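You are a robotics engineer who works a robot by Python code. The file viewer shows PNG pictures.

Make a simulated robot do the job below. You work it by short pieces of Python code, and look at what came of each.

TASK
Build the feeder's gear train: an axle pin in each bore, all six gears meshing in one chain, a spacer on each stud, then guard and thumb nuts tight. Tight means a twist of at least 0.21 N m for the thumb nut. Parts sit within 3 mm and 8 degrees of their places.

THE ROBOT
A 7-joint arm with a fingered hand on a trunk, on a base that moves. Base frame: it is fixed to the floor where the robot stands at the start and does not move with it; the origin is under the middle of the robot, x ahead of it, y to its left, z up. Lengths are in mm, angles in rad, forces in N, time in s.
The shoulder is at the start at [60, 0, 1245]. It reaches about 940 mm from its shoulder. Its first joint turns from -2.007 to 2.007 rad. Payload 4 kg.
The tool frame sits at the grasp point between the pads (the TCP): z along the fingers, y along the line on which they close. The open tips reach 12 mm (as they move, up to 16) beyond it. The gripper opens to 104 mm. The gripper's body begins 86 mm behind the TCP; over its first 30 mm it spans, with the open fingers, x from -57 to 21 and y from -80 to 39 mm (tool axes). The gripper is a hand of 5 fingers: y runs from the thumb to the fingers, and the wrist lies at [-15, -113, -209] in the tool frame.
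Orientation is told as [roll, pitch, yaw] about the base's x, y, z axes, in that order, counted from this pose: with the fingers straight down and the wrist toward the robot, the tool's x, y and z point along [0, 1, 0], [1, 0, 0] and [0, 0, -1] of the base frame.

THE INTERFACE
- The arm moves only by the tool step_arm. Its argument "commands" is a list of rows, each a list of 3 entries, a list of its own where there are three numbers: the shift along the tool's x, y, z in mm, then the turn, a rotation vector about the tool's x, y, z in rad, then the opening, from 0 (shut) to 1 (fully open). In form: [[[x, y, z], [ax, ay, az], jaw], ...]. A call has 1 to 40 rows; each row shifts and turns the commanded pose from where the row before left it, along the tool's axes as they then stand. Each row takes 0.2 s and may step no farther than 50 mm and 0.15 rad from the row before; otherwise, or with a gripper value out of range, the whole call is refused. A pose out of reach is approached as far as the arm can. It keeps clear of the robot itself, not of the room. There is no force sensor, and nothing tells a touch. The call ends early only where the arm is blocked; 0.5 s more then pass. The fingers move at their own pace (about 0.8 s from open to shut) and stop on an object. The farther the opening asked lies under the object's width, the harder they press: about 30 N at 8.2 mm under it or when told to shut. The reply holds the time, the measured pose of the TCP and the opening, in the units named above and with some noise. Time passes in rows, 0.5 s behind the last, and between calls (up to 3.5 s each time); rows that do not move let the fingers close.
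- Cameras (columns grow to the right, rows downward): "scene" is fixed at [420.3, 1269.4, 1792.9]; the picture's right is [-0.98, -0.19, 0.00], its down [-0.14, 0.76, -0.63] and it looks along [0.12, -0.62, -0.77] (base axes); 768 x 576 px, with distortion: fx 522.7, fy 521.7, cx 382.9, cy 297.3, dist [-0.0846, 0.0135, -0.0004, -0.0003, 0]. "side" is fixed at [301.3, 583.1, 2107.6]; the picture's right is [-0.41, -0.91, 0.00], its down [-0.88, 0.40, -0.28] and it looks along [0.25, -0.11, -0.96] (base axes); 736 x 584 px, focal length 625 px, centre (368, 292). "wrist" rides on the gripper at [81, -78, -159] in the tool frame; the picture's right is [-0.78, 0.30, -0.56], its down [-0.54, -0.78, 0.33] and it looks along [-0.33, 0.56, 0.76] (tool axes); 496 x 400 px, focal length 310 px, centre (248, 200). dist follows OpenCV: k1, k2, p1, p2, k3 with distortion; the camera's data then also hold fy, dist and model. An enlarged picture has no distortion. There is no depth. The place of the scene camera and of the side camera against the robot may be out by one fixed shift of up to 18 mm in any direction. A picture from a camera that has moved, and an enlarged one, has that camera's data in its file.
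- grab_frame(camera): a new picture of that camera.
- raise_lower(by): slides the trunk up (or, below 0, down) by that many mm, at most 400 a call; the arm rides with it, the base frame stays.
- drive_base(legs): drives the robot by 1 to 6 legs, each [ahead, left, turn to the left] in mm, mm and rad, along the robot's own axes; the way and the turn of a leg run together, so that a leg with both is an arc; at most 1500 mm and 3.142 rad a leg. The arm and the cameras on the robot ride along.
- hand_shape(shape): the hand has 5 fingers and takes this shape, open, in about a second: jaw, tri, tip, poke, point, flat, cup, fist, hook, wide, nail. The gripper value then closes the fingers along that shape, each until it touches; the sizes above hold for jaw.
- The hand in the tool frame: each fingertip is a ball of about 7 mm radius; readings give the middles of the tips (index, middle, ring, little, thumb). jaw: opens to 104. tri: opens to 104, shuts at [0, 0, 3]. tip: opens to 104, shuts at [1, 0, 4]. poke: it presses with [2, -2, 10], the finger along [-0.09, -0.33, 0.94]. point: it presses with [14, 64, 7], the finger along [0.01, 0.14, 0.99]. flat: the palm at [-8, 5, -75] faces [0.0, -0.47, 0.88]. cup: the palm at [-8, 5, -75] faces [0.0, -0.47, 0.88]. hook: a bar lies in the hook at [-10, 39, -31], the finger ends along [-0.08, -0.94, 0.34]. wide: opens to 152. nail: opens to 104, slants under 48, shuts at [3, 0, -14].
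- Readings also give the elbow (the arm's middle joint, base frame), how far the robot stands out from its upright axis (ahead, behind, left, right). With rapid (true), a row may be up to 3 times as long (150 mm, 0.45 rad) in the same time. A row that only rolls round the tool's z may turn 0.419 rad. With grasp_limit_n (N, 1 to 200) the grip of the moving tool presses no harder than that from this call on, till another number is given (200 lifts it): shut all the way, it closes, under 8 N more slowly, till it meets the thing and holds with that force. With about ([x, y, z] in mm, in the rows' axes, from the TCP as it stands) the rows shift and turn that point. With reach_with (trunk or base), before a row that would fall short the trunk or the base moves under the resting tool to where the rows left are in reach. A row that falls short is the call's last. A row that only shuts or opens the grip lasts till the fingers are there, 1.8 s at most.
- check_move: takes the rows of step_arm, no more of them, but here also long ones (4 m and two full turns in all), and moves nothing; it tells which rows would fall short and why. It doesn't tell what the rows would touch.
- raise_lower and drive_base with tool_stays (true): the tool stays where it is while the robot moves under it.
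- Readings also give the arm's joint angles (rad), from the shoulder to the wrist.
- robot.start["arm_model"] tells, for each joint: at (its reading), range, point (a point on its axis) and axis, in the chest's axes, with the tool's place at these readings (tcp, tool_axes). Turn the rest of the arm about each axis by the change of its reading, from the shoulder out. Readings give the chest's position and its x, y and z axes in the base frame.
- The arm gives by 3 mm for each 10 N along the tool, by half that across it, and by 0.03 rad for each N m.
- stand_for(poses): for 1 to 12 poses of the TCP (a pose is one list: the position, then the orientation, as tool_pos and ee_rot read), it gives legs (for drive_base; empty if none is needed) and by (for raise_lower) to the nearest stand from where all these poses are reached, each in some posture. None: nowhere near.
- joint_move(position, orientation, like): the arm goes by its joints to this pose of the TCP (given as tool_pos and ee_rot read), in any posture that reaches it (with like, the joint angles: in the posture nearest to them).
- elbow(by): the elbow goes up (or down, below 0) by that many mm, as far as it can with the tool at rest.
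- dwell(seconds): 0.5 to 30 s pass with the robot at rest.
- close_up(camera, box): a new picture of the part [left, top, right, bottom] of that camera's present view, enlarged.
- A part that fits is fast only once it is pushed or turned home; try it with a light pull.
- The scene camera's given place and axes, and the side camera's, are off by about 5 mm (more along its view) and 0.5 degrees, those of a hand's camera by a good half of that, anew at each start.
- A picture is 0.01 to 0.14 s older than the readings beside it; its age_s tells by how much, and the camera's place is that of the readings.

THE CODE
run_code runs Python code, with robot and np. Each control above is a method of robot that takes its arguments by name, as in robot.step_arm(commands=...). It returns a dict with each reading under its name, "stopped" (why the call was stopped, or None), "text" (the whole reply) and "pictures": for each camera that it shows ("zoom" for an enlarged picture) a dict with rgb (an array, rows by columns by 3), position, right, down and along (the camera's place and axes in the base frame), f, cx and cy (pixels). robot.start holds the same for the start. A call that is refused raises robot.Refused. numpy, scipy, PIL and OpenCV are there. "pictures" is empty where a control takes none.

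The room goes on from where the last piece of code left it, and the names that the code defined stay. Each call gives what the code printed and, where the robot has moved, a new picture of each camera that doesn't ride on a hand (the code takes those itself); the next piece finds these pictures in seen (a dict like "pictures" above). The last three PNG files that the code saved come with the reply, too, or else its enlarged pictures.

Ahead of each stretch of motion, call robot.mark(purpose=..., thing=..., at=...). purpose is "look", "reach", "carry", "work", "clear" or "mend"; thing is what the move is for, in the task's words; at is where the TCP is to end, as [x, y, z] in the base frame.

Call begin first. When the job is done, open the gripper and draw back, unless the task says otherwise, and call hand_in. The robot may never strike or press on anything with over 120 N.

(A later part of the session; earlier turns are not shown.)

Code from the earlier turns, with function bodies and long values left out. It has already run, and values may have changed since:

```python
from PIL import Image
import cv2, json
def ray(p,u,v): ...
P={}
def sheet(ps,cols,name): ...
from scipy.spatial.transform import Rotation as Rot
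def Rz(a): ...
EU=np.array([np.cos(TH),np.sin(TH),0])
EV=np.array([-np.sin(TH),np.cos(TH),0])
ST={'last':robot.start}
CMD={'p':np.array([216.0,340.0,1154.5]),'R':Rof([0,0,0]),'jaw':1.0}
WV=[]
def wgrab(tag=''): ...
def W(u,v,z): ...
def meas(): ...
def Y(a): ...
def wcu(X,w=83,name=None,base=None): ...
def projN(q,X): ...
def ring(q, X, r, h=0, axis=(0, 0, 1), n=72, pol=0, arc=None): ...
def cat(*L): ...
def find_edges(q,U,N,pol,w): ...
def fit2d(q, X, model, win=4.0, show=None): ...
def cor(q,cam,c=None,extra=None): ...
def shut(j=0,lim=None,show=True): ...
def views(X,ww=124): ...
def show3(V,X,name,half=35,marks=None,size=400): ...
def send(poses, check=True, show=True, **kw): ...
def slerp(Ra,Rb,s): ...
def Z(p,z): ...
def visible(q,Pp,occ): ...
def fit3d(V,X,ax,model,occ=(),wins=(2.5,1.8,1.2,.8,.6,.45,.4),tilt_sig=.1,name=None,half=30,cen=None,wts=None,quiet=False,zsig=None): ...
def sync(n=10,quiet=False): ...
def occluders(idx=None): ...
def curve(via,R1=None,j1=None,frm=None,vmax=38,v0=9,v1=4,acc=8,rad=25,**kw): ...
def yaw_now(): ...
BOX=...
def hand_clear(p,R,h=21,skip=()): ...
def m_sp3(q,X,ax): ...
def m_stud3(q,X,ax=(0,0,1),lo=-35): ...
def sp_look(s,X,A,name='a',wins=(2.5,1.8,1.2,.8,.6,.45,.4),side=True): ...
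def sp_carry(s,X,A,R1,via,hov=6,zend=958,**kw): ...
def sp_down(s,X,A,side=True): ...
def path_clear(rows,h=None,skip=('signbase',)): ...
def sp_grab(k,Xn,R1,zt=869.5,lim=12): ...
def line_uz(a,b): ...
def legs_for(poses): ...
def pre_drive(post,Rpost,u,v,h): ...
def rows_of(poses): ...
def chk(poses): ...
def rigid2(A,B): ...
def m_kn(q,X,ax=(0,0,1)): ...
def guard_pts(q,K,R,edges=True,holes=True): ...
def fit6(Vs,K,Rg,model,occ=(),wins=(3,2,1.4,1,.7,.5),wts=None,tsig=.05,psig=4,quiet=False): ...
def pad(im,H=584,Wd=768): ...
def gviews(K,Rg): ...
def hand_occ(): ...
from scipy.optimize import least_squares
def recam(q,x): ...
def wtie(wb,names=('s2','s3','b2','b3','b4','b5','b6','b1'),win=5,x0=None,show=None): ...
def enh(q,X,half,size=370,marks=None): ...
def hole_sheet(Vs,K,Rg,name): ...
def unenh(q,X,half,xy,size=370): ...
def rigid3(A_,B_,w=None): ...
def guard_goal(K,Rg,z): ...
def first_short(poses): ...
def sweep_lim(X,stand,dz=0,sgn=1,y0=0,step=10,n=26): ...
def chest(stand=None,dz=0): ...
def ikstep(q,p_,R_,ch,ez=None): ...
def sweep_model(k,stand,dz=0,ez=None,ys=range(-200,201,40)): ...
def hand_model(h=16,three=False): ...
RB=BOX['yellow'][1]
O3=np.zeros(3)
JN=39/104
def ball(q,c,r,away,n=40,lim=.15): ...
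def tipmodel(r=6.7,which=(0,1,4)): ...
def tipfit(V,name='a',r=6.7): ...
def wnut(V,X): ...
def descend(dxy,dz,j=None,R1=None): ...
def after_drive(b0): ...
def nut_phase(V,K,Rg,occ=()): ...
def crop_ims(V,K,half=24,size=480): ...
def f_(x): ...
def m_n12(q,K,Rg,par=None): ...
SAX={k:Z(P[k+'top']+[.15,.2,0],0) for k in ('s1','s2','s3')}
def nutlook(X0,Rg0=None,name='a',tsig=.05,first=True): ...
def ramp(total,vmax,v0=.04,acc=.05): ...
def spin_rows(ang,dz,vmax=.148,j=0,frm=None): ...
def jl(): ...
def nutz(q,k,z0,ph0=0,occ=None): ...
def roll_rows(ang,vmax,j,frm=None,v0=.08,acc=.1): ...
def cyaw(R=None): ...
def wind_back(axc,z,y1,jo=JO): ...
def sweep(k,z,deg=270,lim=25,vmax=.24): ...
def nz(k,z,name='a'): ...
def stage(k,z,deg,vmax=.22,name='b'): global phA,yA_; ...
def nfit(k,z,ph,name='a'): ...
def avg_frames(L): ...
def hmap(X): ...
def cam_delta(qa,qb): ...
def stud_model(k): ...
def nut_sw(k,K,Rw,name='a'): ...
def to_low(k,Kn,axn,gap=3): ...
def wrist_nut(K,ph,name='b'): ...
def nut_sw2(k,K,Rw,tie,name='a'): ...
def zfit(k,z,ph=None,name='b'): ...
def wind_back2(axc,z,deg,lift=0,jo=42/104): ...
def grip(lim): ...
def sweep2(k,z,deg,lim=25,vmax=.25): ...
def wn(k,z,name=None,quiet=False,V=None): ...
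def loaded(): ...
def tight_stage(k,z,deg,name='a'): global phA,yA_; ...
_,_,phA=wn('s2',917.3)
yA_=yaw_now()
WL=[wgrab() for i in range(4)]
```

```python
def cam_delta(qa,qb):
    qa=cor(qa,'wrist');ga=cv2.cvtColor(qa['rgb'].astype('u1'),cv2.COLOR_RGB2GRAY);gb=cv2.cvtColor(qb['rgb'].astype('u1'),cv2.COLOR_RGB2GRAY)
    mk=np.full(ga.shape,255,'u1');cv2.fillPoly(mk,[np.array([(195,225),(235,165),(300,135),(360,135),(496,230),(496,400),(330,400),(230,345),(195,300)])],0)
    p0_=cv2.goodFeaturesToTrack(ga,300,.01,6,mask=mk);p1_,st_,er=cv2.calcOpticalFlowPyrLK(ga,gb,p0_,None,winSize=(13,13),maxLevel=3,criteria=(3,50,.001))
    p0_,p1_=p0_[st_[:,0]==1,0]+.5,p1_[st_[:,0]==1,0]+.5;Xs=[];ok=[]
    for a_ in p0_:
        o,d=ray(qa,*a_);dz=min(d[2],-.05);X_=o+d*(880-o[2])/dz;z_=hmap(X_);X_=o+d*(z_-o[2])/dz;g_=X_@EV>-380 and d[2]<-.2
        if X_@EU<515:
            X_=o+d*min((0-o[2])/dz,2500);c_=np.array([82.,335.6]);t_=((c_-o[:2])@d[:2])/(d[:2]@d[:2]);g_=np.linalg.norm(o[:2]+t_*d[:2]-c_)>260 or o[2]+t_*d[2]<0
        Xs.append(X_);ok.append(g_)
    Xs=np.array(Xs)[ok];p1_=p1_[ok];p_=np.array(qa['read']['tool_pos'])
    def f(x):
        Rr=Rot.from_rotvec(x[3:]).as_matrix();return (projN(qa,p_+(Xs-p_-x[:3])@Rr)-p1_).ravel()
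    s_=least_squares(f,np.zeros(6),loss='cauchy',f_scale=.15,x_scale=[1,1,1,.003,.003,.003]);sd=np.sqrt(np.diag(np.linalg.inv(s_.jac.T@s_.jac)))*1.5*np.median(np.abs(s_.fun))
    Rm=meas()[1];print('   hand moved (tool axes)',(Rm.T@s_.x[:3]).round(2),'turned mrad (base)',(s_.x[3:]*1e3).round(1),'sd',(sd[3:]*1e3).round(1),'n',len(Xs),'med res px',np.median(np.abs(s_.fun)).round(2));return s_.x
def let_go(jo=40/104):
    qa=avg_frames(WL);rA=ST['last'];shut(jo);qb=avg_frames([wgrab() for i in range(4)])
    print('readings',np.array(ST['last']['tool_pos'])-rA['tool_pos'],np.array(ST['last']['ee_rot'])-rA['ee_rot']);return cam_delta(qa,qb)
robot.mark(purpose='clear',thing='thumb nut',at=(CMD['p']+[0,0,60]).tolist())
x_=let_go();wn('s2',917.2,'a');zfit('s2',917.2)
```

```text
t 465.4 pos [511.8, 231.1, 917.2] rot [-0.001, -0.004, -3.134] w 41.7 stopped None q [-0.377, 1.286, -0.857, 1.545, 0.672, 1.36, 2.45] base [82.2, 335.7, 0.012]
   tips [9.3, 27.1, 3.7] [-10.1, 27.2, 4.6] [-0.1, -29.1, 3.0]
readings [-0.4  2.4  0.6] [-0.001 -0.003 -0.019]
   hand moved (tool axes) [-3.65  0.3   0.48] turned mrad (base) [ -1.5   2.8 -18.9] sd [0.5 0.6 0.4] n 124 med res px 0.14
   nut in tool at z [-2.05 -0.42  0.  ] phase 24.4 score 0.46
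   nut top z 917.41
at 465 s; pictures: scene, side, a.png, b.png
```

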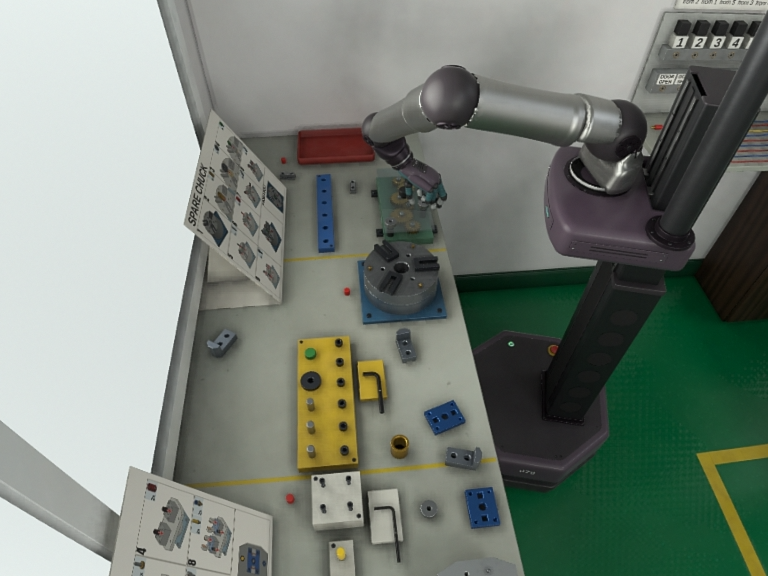

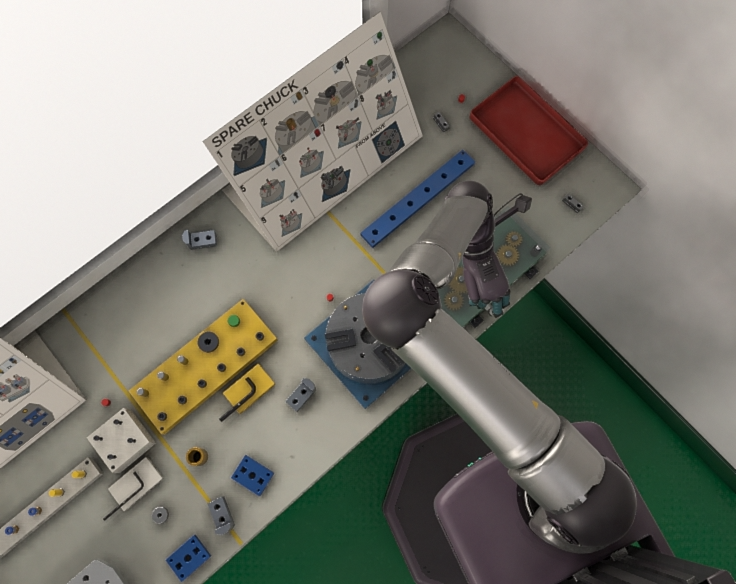

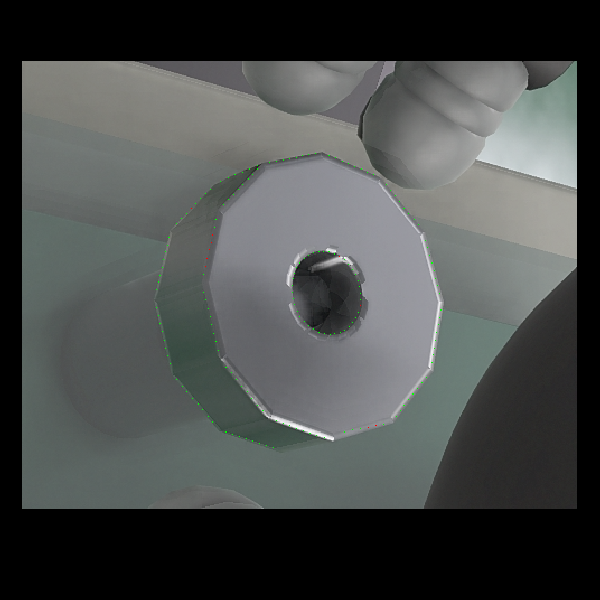

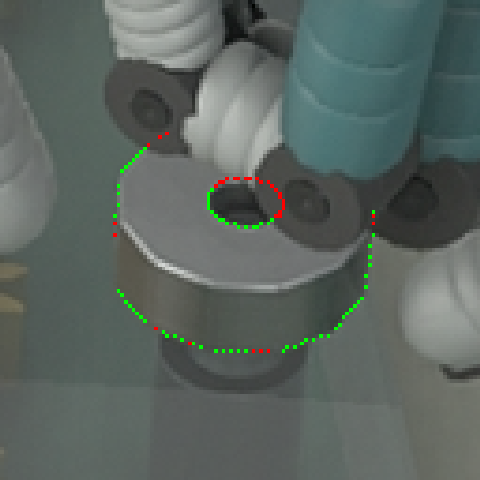

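```python
sync(quiet=True)
def curve_yaw(via,y0,y1,j1,frm=None,rs=(.1,.9),**kw):
    # like curve, with a yaw that may run past 180 degrees
    p0_,Ra,j0=frm or (CMD['p'],CMD['R'],CMD['jaw']);vm=kw.pop('vmax',40)
    while True:
        rows=curve(via,Ra,j1,frm=frm,vmax=vm,**kw);n=len(rows);f=(np.arange(n)+1)/n;g=np.clip((f-rs[0])/(rs[1]-rs[0]),0,1)
        g=np.convolve(np.r_[0,g,1],[.25,.5,.25],'valid');g[-1]=1;ys=y0+(y1-y0)*g
        if np.radians(np.abs(np.diff(np.r_[y0,ys])).max())<.146: break
        vm-=1
    E=Ra@Y(y0).T
    return [(r_[0],slerp(E,np.eye(3),min(1,g_*3))@Y(y_),r_[2]) for r_,y_,g_ in zip(rows,ys,g)]
y0=cyaw();y0=y0-360 if y0>0 else y0;c0=CMD['p'].copy();NT_=np.array([.5,0,0]);BOX['jaw3']=(O3,RB,np.array([545,715,849]),np.array([622,765,890]))
for yp_ in (-50,-20,35):
    Rn=Y(yp_);hov=P['n3']-Rn@NT_+[0,0,28]
    rows=curve_yaw([c0+[0,0,80],W(625,700,1000),Z(hov,935),hov],y0,yp_,JN,vmax=44,v0=8,v1=3,acc=8,rad=40,rs=(.08,.88),js=(.2,.6))
    print(yp_,len(rows),hand_clear(P['n3']-Rn@NT_,Rn,27),path_clear(rows,28),chk(rows+[(hov-[0,0,30],Rn,JN)]))
    h1=Z(SAX['s1'],943)
    back=curve_yaw([Z(hov,940),W(625,700,1000),Z(h1+EV*40,995),h1],yp_,225,0,frm=(hov-[0,0,30],Rn,0),vmax=42,v0=5,v1=3,acc=7,rad=40,rs=(.08,.9))
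    print('  back',len(back),chk([rows[3],rows[len(rows)//3],rows[2*len(rows)//3],rows[-3],rows[-1]]+back[1::2]+[back[-1]]))
```

```text
-50 25 (14, 'white') (14, 'knob') would fall short: row 22, 26 (row 22: joint 4 at its end (1 is at the shoulder); short by 26.0 mm and 0.087 rad; the last pose is in reach with the trunk moved by -150.0 mm; with reach_with the robot looks for a place from which the rows are in reach)
  back 41 would fall short: row 4, 5, 6 (row 4: joint 4 at its end (1 is at the shoulder); short by 19.0 mm and 0.052 rad; another posture of the arm reaches the last pose; with reach_with the robot looks for a place from which the rows are in reach)
-20 27 (8, 'white') (14, 'knob') every row is in reach
  back 36 every row is in reach
35 35 (9, 'white') (14, 'knob') every row is in reach
  back 30 would fall short: row 17, 18, 19, 20, 21 (row 17: joint 6, 7 at its end (1 is at the shoulder); short by 21.0 mm and 0.07 rad; another posture of the arm reaches the last pose; with reach_with the robot looks for a place from which the rows are in reach)
at 465 s; pictures: scene, side
```

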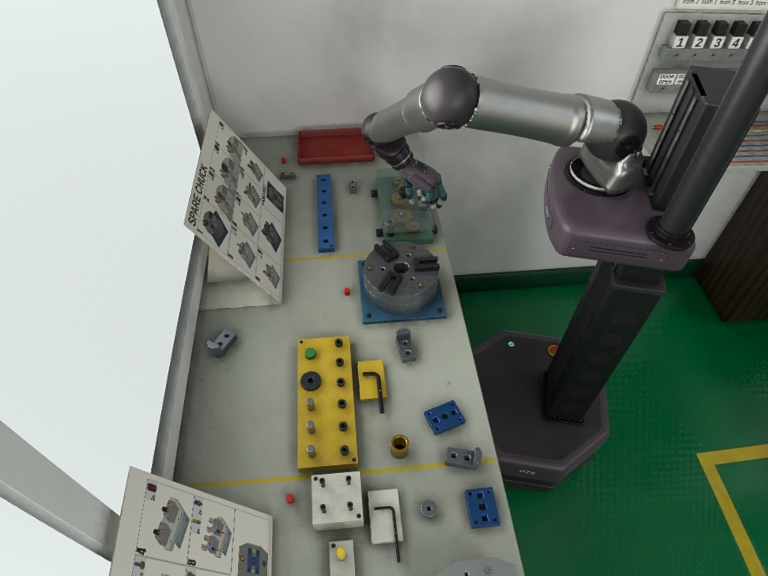

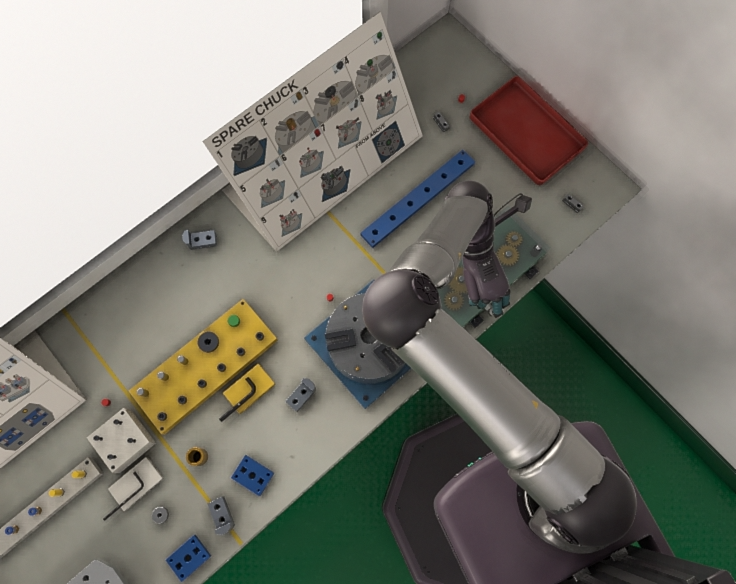

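```python
yp_=10;Rn=Y(yp_);hov=P['n3']-Rn@NT_+[0,0,28]
rows=curve_yaw([c0+[0,0,80],W(625,700,1000),Z(hov,935),hov],y0,yp_,JN,vmax=44,v0=8,v1=3,acc=8,rad=40,rs=(.06,.9),js=(.2,.6));rows.append(rows[-1])
print(len(rows),hand_clear(P['n3']-Rn@NT_,Rn,27),path_clear(rows,28),chk(rows+[(hov-[0,0,30],Rn,JN)]))
send(rows[:4],show=False)
robot.mark(purpose='reach',thing='thumb nut',at=(P['n3']-Rn@NT_).tolist())
send(rows[4:]);sync();jl()
V=views(P['n3']+[0,0,10]);Xt=tipfit(V,'b');wnut(V,P['n3']);show3(V,P['n3']+[0,0,10],'a',half=55,size=500,marks=lambda q:ring(q,P['n3'],15,0,n=60)[0])
K_=nfit('s2',917.3,24.4,'c');K_=nfit('s3',917.2,4,None)
```

```text
31 (7, 'white') (14, 'knob') every row is in reach
t 472.3 pos [385.5, 971.7, 893.4] rot [0.001, 0.0, 0.456] w 39.2 stopped None q [-1.524, 1.323, -0.428, 1.058, -0.311, 0.45, 1.3] base [82.2, 335.6, 0.012]
   err [-2.23   0.465  0.85 ] rot err mrad [ 0.9  0.4 -1.3] tips [8.8, 25.7, 4.1] [-9.4, 27.4, 4.2] [0.2, -28.4, 2.7] rows 27
   sync drift [0.08 0.18 0.21] [ 0.3 -3.1  1.1] meas-cmd [-2.32  0.28  0.64]
   elbow [ 340.  602. 1332.] allow [0.873, -2.094] yaw 9.9
fit [386.38 971.32 895.75] tilt deg [-0. -0.] inl [(19, 54), (24, 55)] sd [0.07 0.09 0.27] [0.01 0.01]
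true-meas [ 0.88 -0.38  2.35]
wrist: nut seen at [ 0.66 -0.83  0.  ] 0.71 ray [ 0.48 -0.18 -0.86]
fit6 [511.   232.08 917.41] rot deg [-0.23 -0.04 24.38] inl [(174, 180), (125, 180)] sd [0.03 0.06 0.08] [0.15 0.16 0.17]
fit6 [580.83 318.95 917.27] rot deg [-0.14 -0.09  4.03] inl [(157, 180), (146, 196)] sd [0.03 0.06 0.08] [0.15 0.16 0.17]
at 472 s; pictures: scene, side, b.png, a.png, c.png
```

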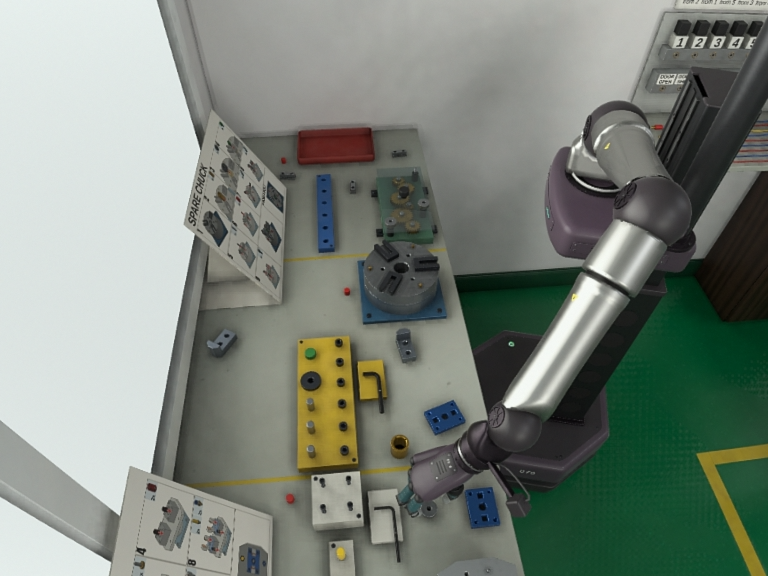

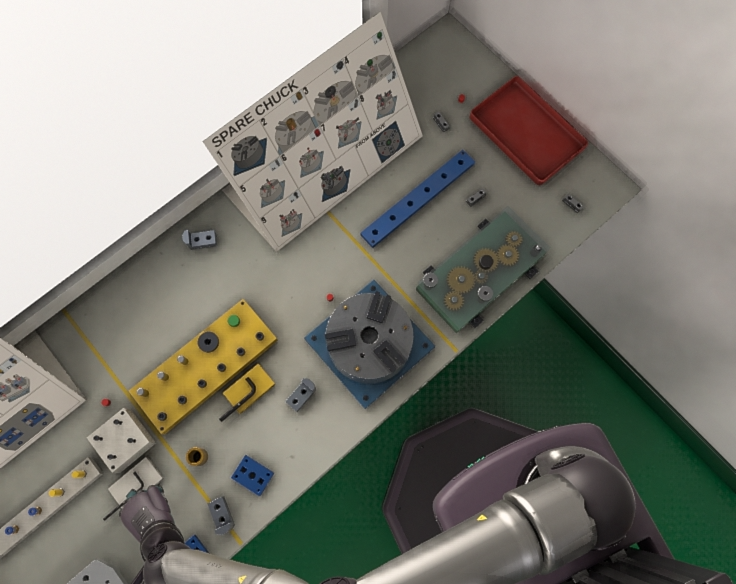

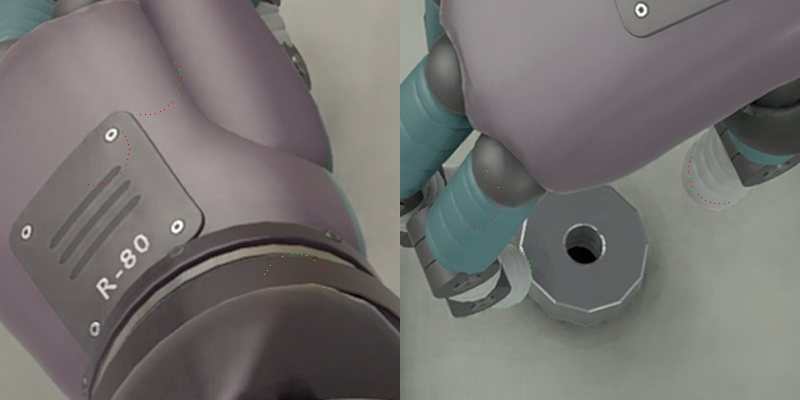

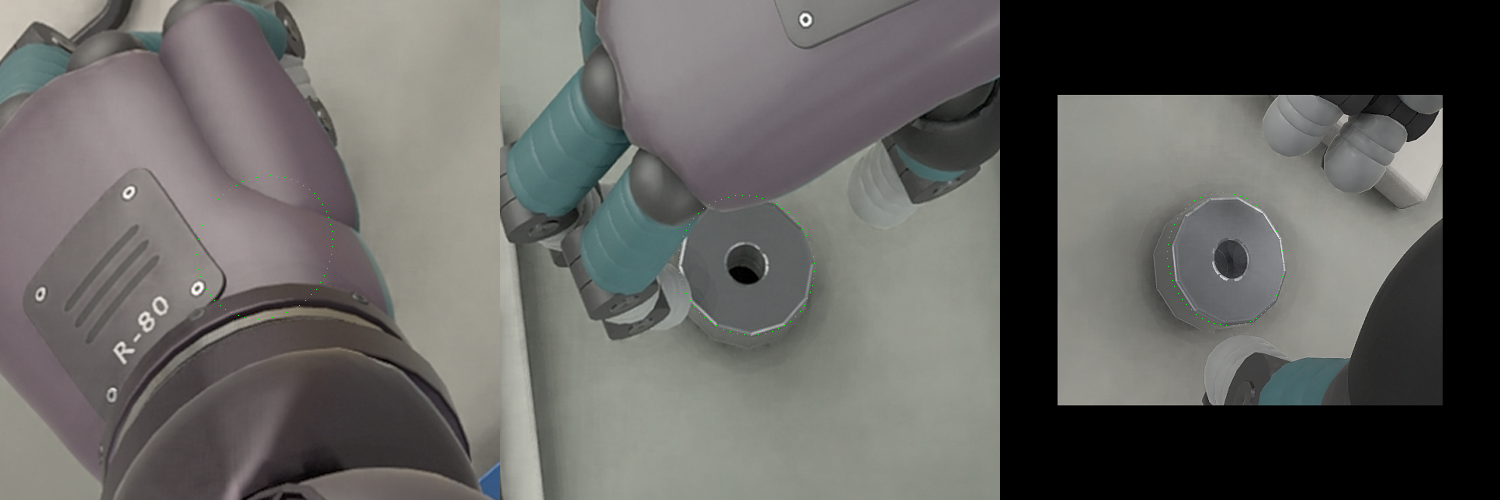

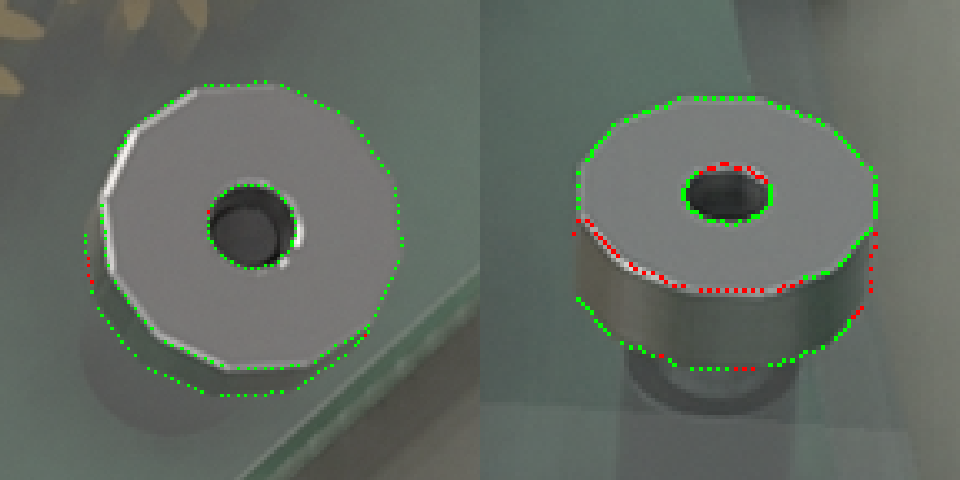

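```python
send(descend([1.2,-.3],CMD['p'][2]-863.5))
V=views(P['n3']);Xw,d_=wnut(V,P['n3']);show3(V,P['n3'],'a',half=50,size=500)
pm,Rm=meas();print(Rm.T@(Xw-pm));X_,_=fit3d(V[1:2],pm,[0,0,1],tipmodel(which=(0,4)),tilt_sig=1e-4,zsig=.5);print(X_-pm)
```

```text
t 473.7 pos [389.1, 970.9, 863.5] rot [0.003, 0.0, 0.456] w 39.2 stopped None q [-1.518, 1.395, -0.436, 1.011, -0.304, 0.431, 1.325] base [82.2, 335.6, 0.012]
   err [ 0.085 -0.217  0.   ] rot err mrad [ 2.6  2.6 -1.7] tips [8.8, 25.7, 4.1] [-9.4, 27.4, 4.2] [0.2, -28.4, 2.7] rows 7
wrist: nut seen at [ 0.63 -0.23  0.  ] 0.75 ray [ 0.53 -0.2  -0.83]
[ 0.925 -0.621 -1.047]
fit [389.09 970.44 863.47] tilt deg [-0. -0.] inl [(22, 36)] sd [0.09 0.19 0.5 ] [0.01 0.01]
[-0.011 -0.462 -0.03 ]
at 474 s; pictures: scene, side, a.png
```

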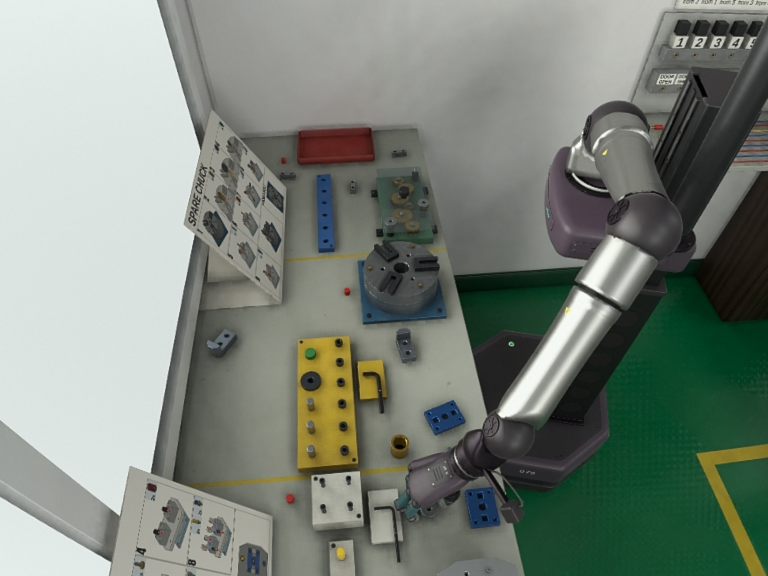

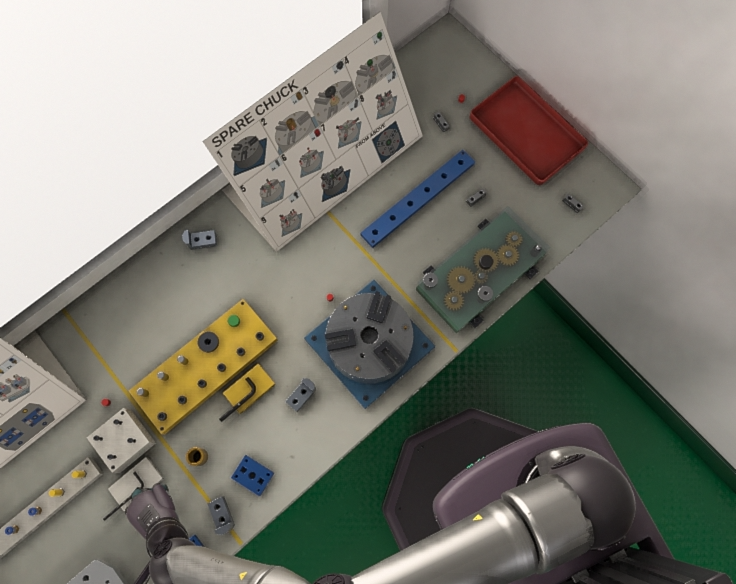

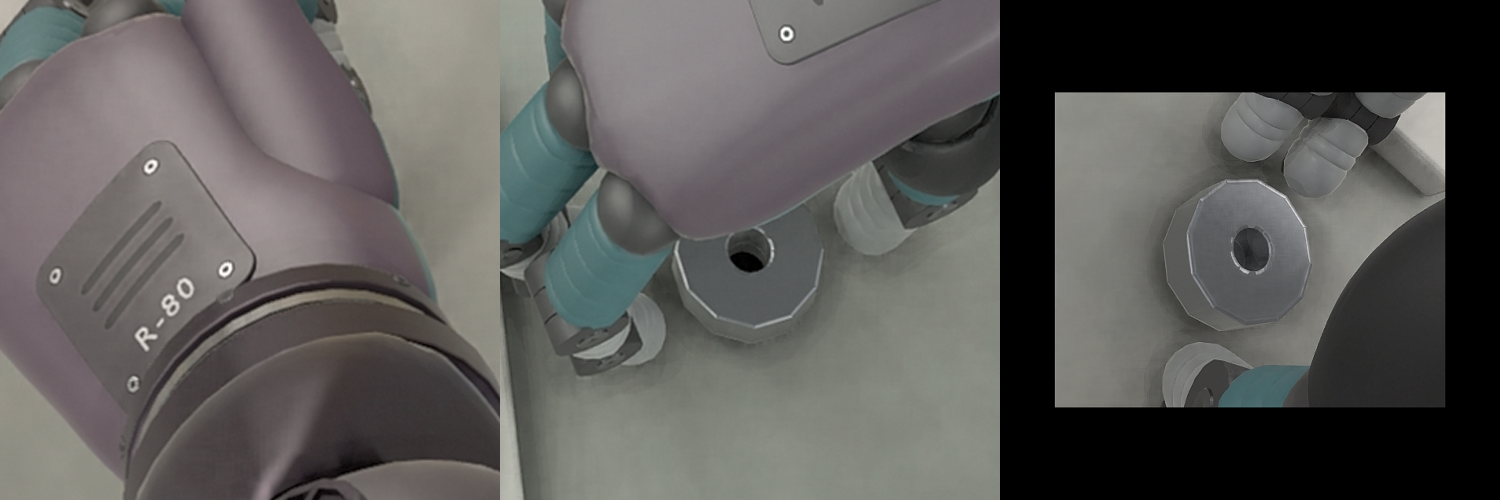

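```python
grip(25);V=views(P['n3']);show3(V[1:],P['n3'],'a',half=40,size=500)
c0=CMD['p'].copy();h1=Z(SAX['s1'],943);OPT={}
for ye,rs_ in ((225,(.08,.92)),(225,(.3,.95)),(200,(.3,.95)),(155,(.3,.92)),(25,(.2,.8))):
    back=curve_yaw([Z(c0,945),W(625,700,1000),Z(h1+EV*40,995),h1],10,ye,0,vmax=42,v0=5,v1=3,acc=7,rad=40,rs=rs_);OPT[(ye,rs_)]=back
    fw=[(Z(h1,920),Y(ye-a_),0) for a_ in np.linspace(0,ye+195,11)]
    print(ye,rs_,len(back),path_clear(back,19),chk(back[:40])[:90],'|',chk(back[::2]+[back[-1]]+fw)[:140])
```

```text
grip [9.4, 16.9, 3.7] [-8.8, 14.6, 2.3] [0.6, -19.1, 3.1] err [ 0.1 -0.4 -0.2]
225 (0.08, 0.92) 31 (13, 'white') would fall short: row 25, 26, 27, 28, 29, 30 (row 25: joint 6, 7 at its end (1 is at the s | every row is in reach
225 (0.3, 0.95) 40 (13, 'white') every row is in reach | every row is in reach
200 (0.3, 0.95) 35 (13, 'white') every row is in reach | every row is in reach
155 (0.3, 0.92) 30 (13, 'white') every row is in reach | every row is in reach
25 (0.2, 0.8) 30 (13, 'white') every row is in reach | every row is in reach
at 475 s; pictures: scene, side, a.png
```

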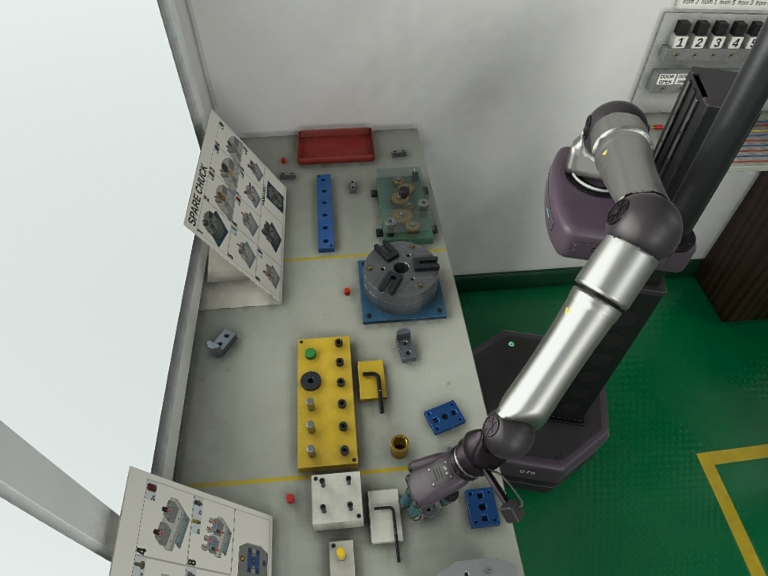

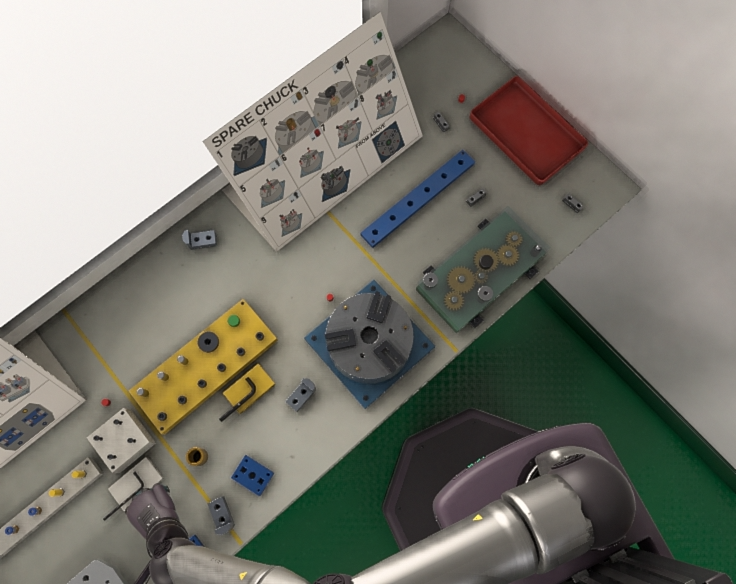

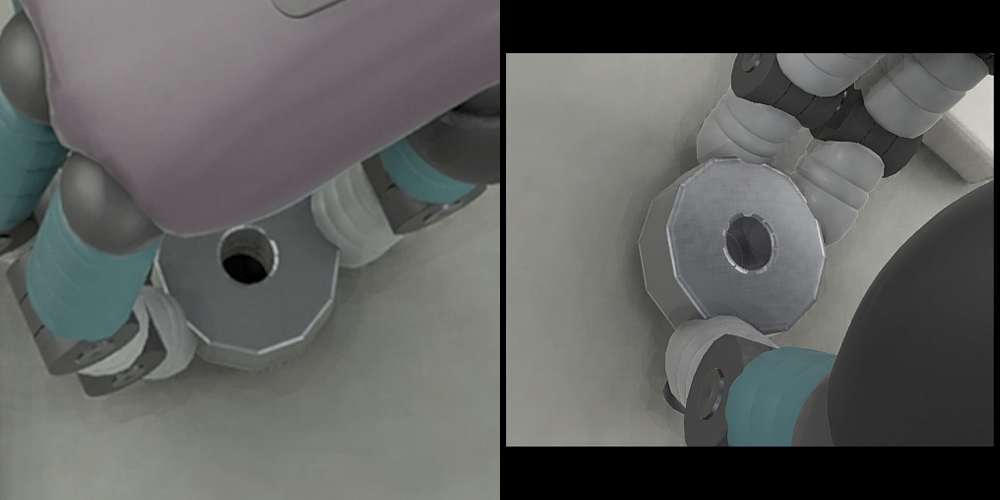

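```python
NT_=np.array([.8,-.7,0]);h1=Z(SAX['s1'],943)-Y(215)@NT_
back=curve_yaw([Z(c0,945),W(625,700,1000),Z(h1+EV*40,995),h1],10,215,0,vmax=42,v0=5,v1=3,acc=7,rad=40,rs=(.28,.94));back.append(back[-1]);print(len(back),chk(back),path_clear(back,19))
robot.mark(purpose='carry',thing='thumb nut',at=Z(SAX['s1'],921).tolist())
send(back);sync();jl()
pm,Rm=meas();Xp=pm+Rm@NT_+[0,0,1];V=views(Xp-[0,0,15]);show3(V,Xp-[0,0,15],'b',half=40,size=500)
def wrist_nut2(K,name=None):
    wgrab();q=cor(wcu(K-[0,0,4],90,base=cor(WV[-1],'wrist')),'wrist');occ=occluders()
    c_,_,fr,_=fit2d(q,K,lambda q,X:cat(ring(q,X,4.3,0,n=40,pol=1),ring(q,X,14.8,0,n=40,arc='far')),6);o,d=ray(q,*c_);Xw=o+d*((K-o)@d);res_=[]
    for p_ in np.radians(np.arange(0,30,5.)):
        Kw,Rw=fit6([q],Xw,Rz(p_),m_n12,occ=occ,wins=(1,.7,.5,.3,.2),psig=.7,tsig=.2,quiet=True)
        Pp,N,pol=m_n12(q,Kw,Rw);m=visible(q,Pp,occ);sc=q['f']/((Kw-q['position'])@q['along']);d_,wt=find_edges(q,projN(q,Pp[m]),N[m],pol[m],.4*sc)
        res_.append((np.mean(wt*np.exp(-(d_/sc/.08)**2)),Kw,Rw,ST['ims']))
    s_,Kw,Rw,ST['ims']=max(res_,key=lambda x:x[0]);pm,Rm=meas()
    if name: sheet(crop_ims([q],Kw-[0,0,5],28,600),1,name)
    print('   wrist axis',np.degrees(Rw[:2,2]).round(1),'in tool',(Rm.T@(Kw-pm)).round(2),'score',round(s_,2));return Kw,Rw
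Kw,Rw=wrist_nut2(Xp,'c');Kn,Rg=nut_sw('s1',Kw,Rw)
```

```text
39 every row is in reach (13, 'white')
t 483.3 pos [554.9, 84.6, 942.9] rot [-0.004, -0.004, -2.251] w 17.4 stopped None q [-0.37, 1.415, -1.131, 1.548, -2.477, -0.99, -1.618] base [82.2, 335.6, 0.012]
   err [ 0.569 -1.112 -0.1  ] rot err mrad [-0.6  5.6 -3. ] tips [9.4, 16.9, 3.7] [-9.6, 13.0, 3.0] [2.7, -17.8, 2.6] rows 39
   sync drift [-0.51 -0.16 -0.57] [ 0.4  0.3 -1.4] meas-cmd [ 1.08 -0.95  0.47]
   elbow [ 578.  317. 1298.] allow [6.283, -1.396] yaw -145.2
   wrist axis [ 2.  -2.2] in tool [2.39 0.06 0.08] score 0.49
   tie [ 0.69 -1.07 -0.37] inl 0.74
fit6 [557.84  82.01 943.08] rot deg [ 1.91  1.22 35.35] inl [(67, 115), (116, 129)] sd [0.05 0.05 0.06] [0.34 0.41 1.1 ]
   top off [  2.45  -3.74 943.08] bottom off [  1.98  -3.36 927.7 ] axis [ 1.7 -1.4]
at 483 s; pictures: scene, side, b.png, c.png, a.png
```

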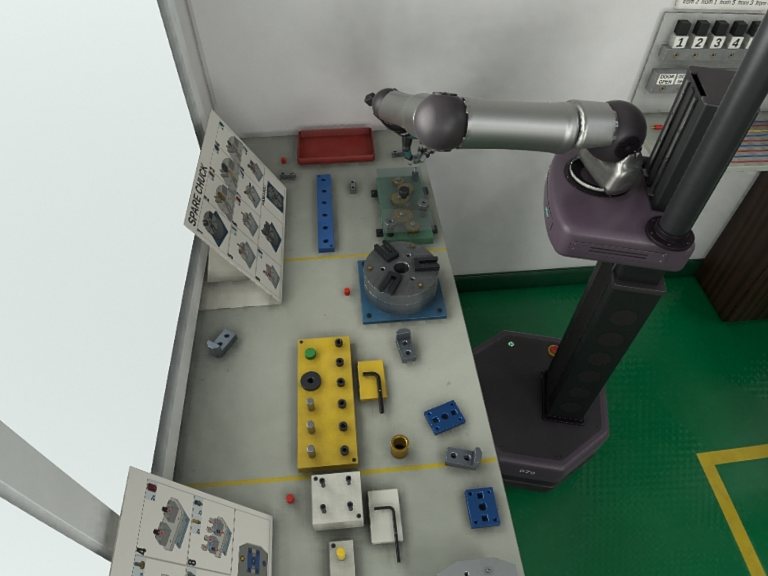

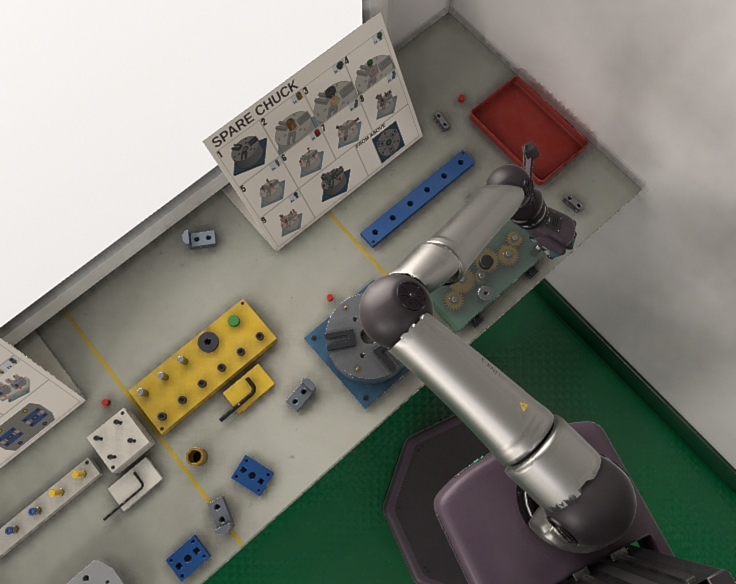

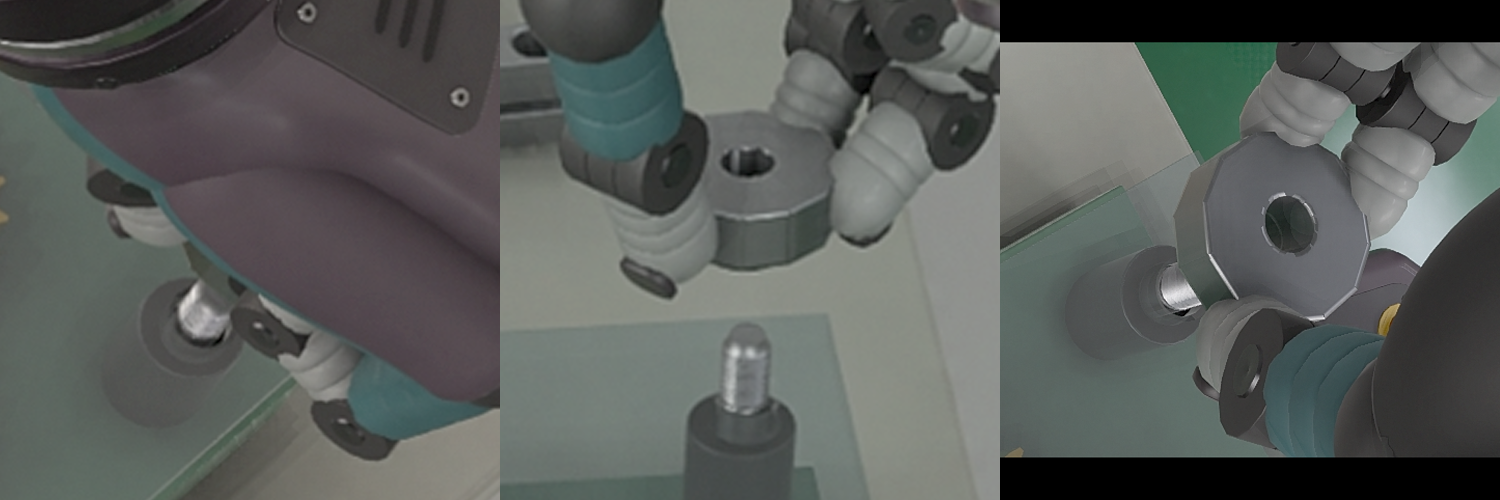

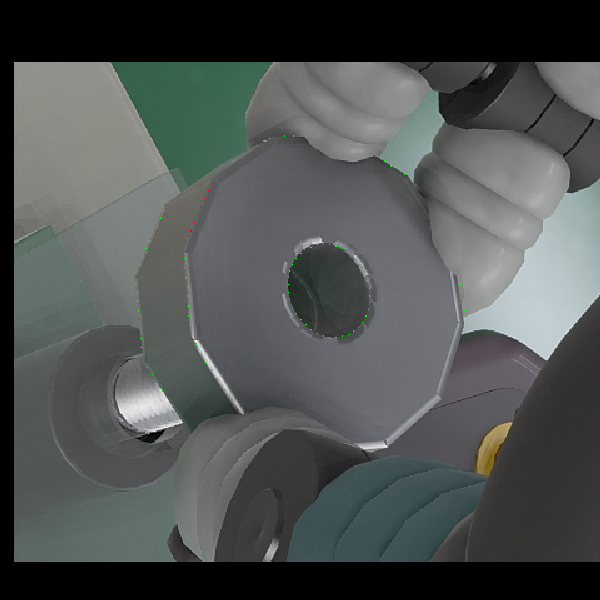

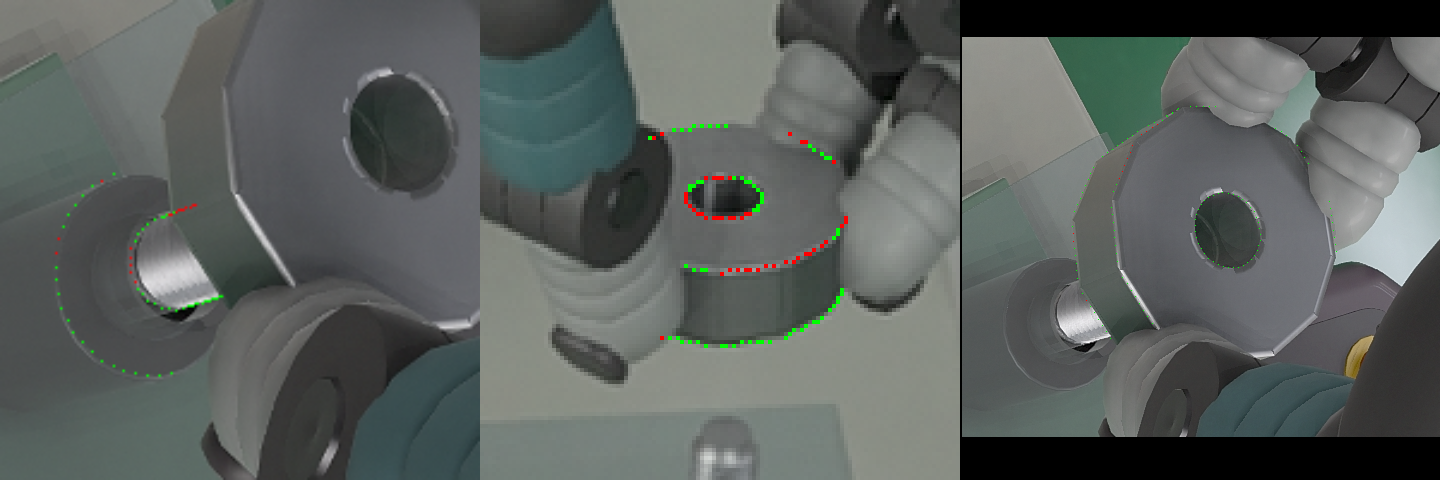

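```python
axn=np.array([np.radians(1.8),np.radians(-1.8),1.]);ph_=np.arctan2(Rg[1,0],Rg[0,0])
(Xp,axp),pose0=to_low('s1',Kn,axn,gap=3.3);print(Xp,np.degrees(axp[:2]))
Kw,Rw=wrist_nut2(Xp);Kn,Rg=nut_sw2('s1',Xp,Rw,np.array([.7,-1.,-.3]))
```

```text
t 484.6 pos [551.6, 89.5, 930.4] rot [0.043, -0.007, -2.253] w 17.5 stopped None q [-0.403, 1.438, -1.121, 1.587, -2.447, -0.927, -1.585] base [82.2, 335.6, 0.012]
   err [0.214 0.217 0.077] rot err mrad [-1.1  2.2 -4.4] tips [9.4, 16.9, 3.7] [-9.0, 13.9, 2.8] [-0.3, -18.5, 3.2] rows 6
[554.525  86.917 930.768] [-0.187  0.029]
   wrist axis [-0.3  0.5] in tool [ 2.18 -0.13 -0.5 ] score 0.54
   tie [ 1.2  -1.92 -0.49] inl 0.85
fit6 [554.73  86.31 930.8 ] rot deg [-0.42 -0.32  8.04] inl [(61, 109), (140, 159)] sd [0.05 0.05 0.06] [0.23 0.23 0.28]
   top off [ -0.67   0.56 930.8 ] bottom off [ -0.57   0.45 915.4 ]
at 485 s; pictures: scene, side, a.png
```

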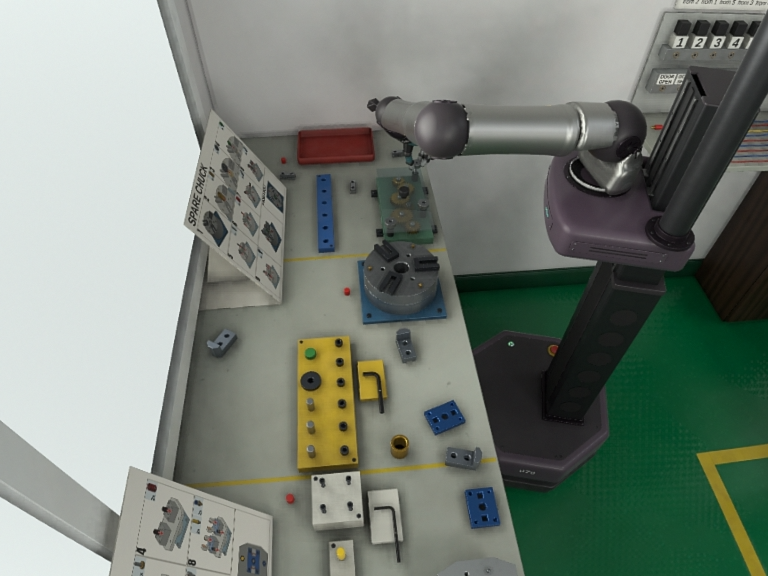

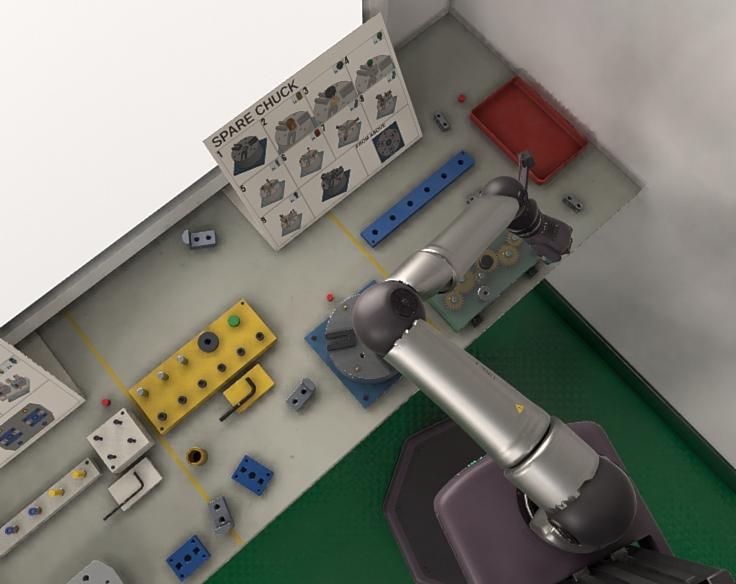

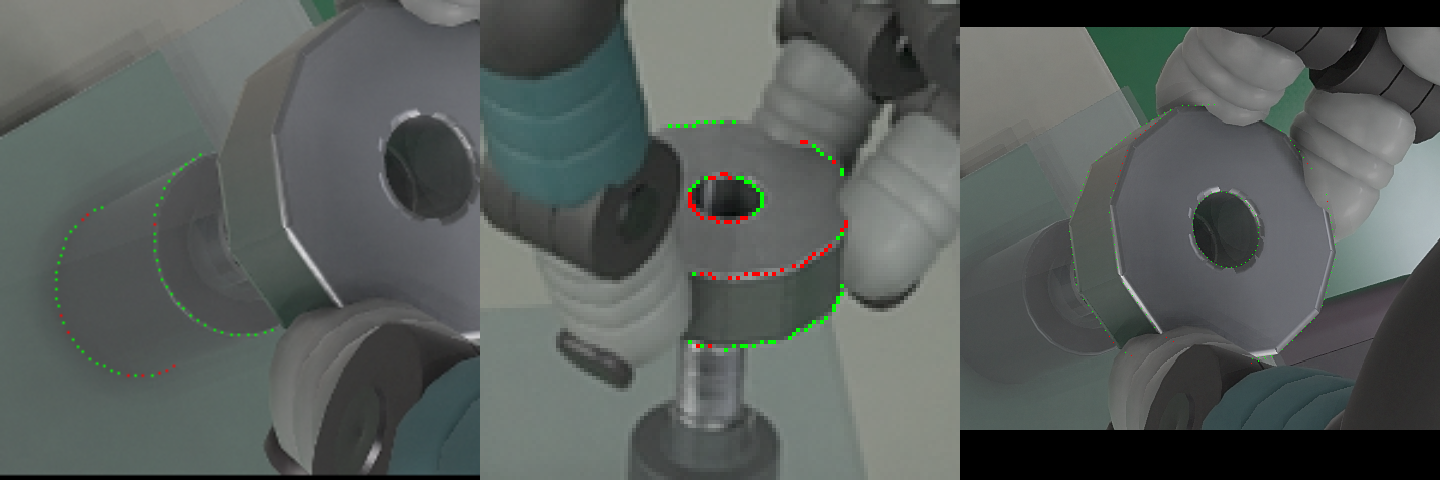

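```python
c0=CMD['p'].copy();pose0=meas();dxy=np.array([.5,-.5,0])
send([(c0+dxy+[0,0,-dz],CMD['R'],0) for dz in (.4,1.8,3.5,5.3,7.1,8.8,10.3,11)])
Kw,Rw=wrist_nut2(Z(P['s1top'],922.2),'a');zfit('s1',922.2,np.degrees(np.arctan2(Rw[1,0],Rw[0,0]))%30)
print(CMD['p'],CMD['R'].T@(Z(P['s1top'],CMD['p'][2])-CMD['p']))
```

```text
t 486.7 pos [552.3, 89.5, 921.0] rot [0.045, -0.008, -2.253] w 17.6 stopped None q [-0.398, 1.456, -1.108, 1.578, -2.438, -0.915, -1.578] base [82.3, 335.6, 0.012]
   err [0.414 0.717 1.677] rot err mrad [-3.2  1.3 -4.3] tips [9.4, 16.9, 3.7] [-8.8, 13.2, 3.1] [1.8, -17.6, 2.8] rows 8
   wrist axis [ 0.5 -0.1] in tool [ 3.13  0.13 -0.67] score 0.53
   nut top z 922.08
[551.886  88.783 919.323] [4.634 0.408 0.206]
at 487 s; pictures: scene, side, a.png, b.png
```

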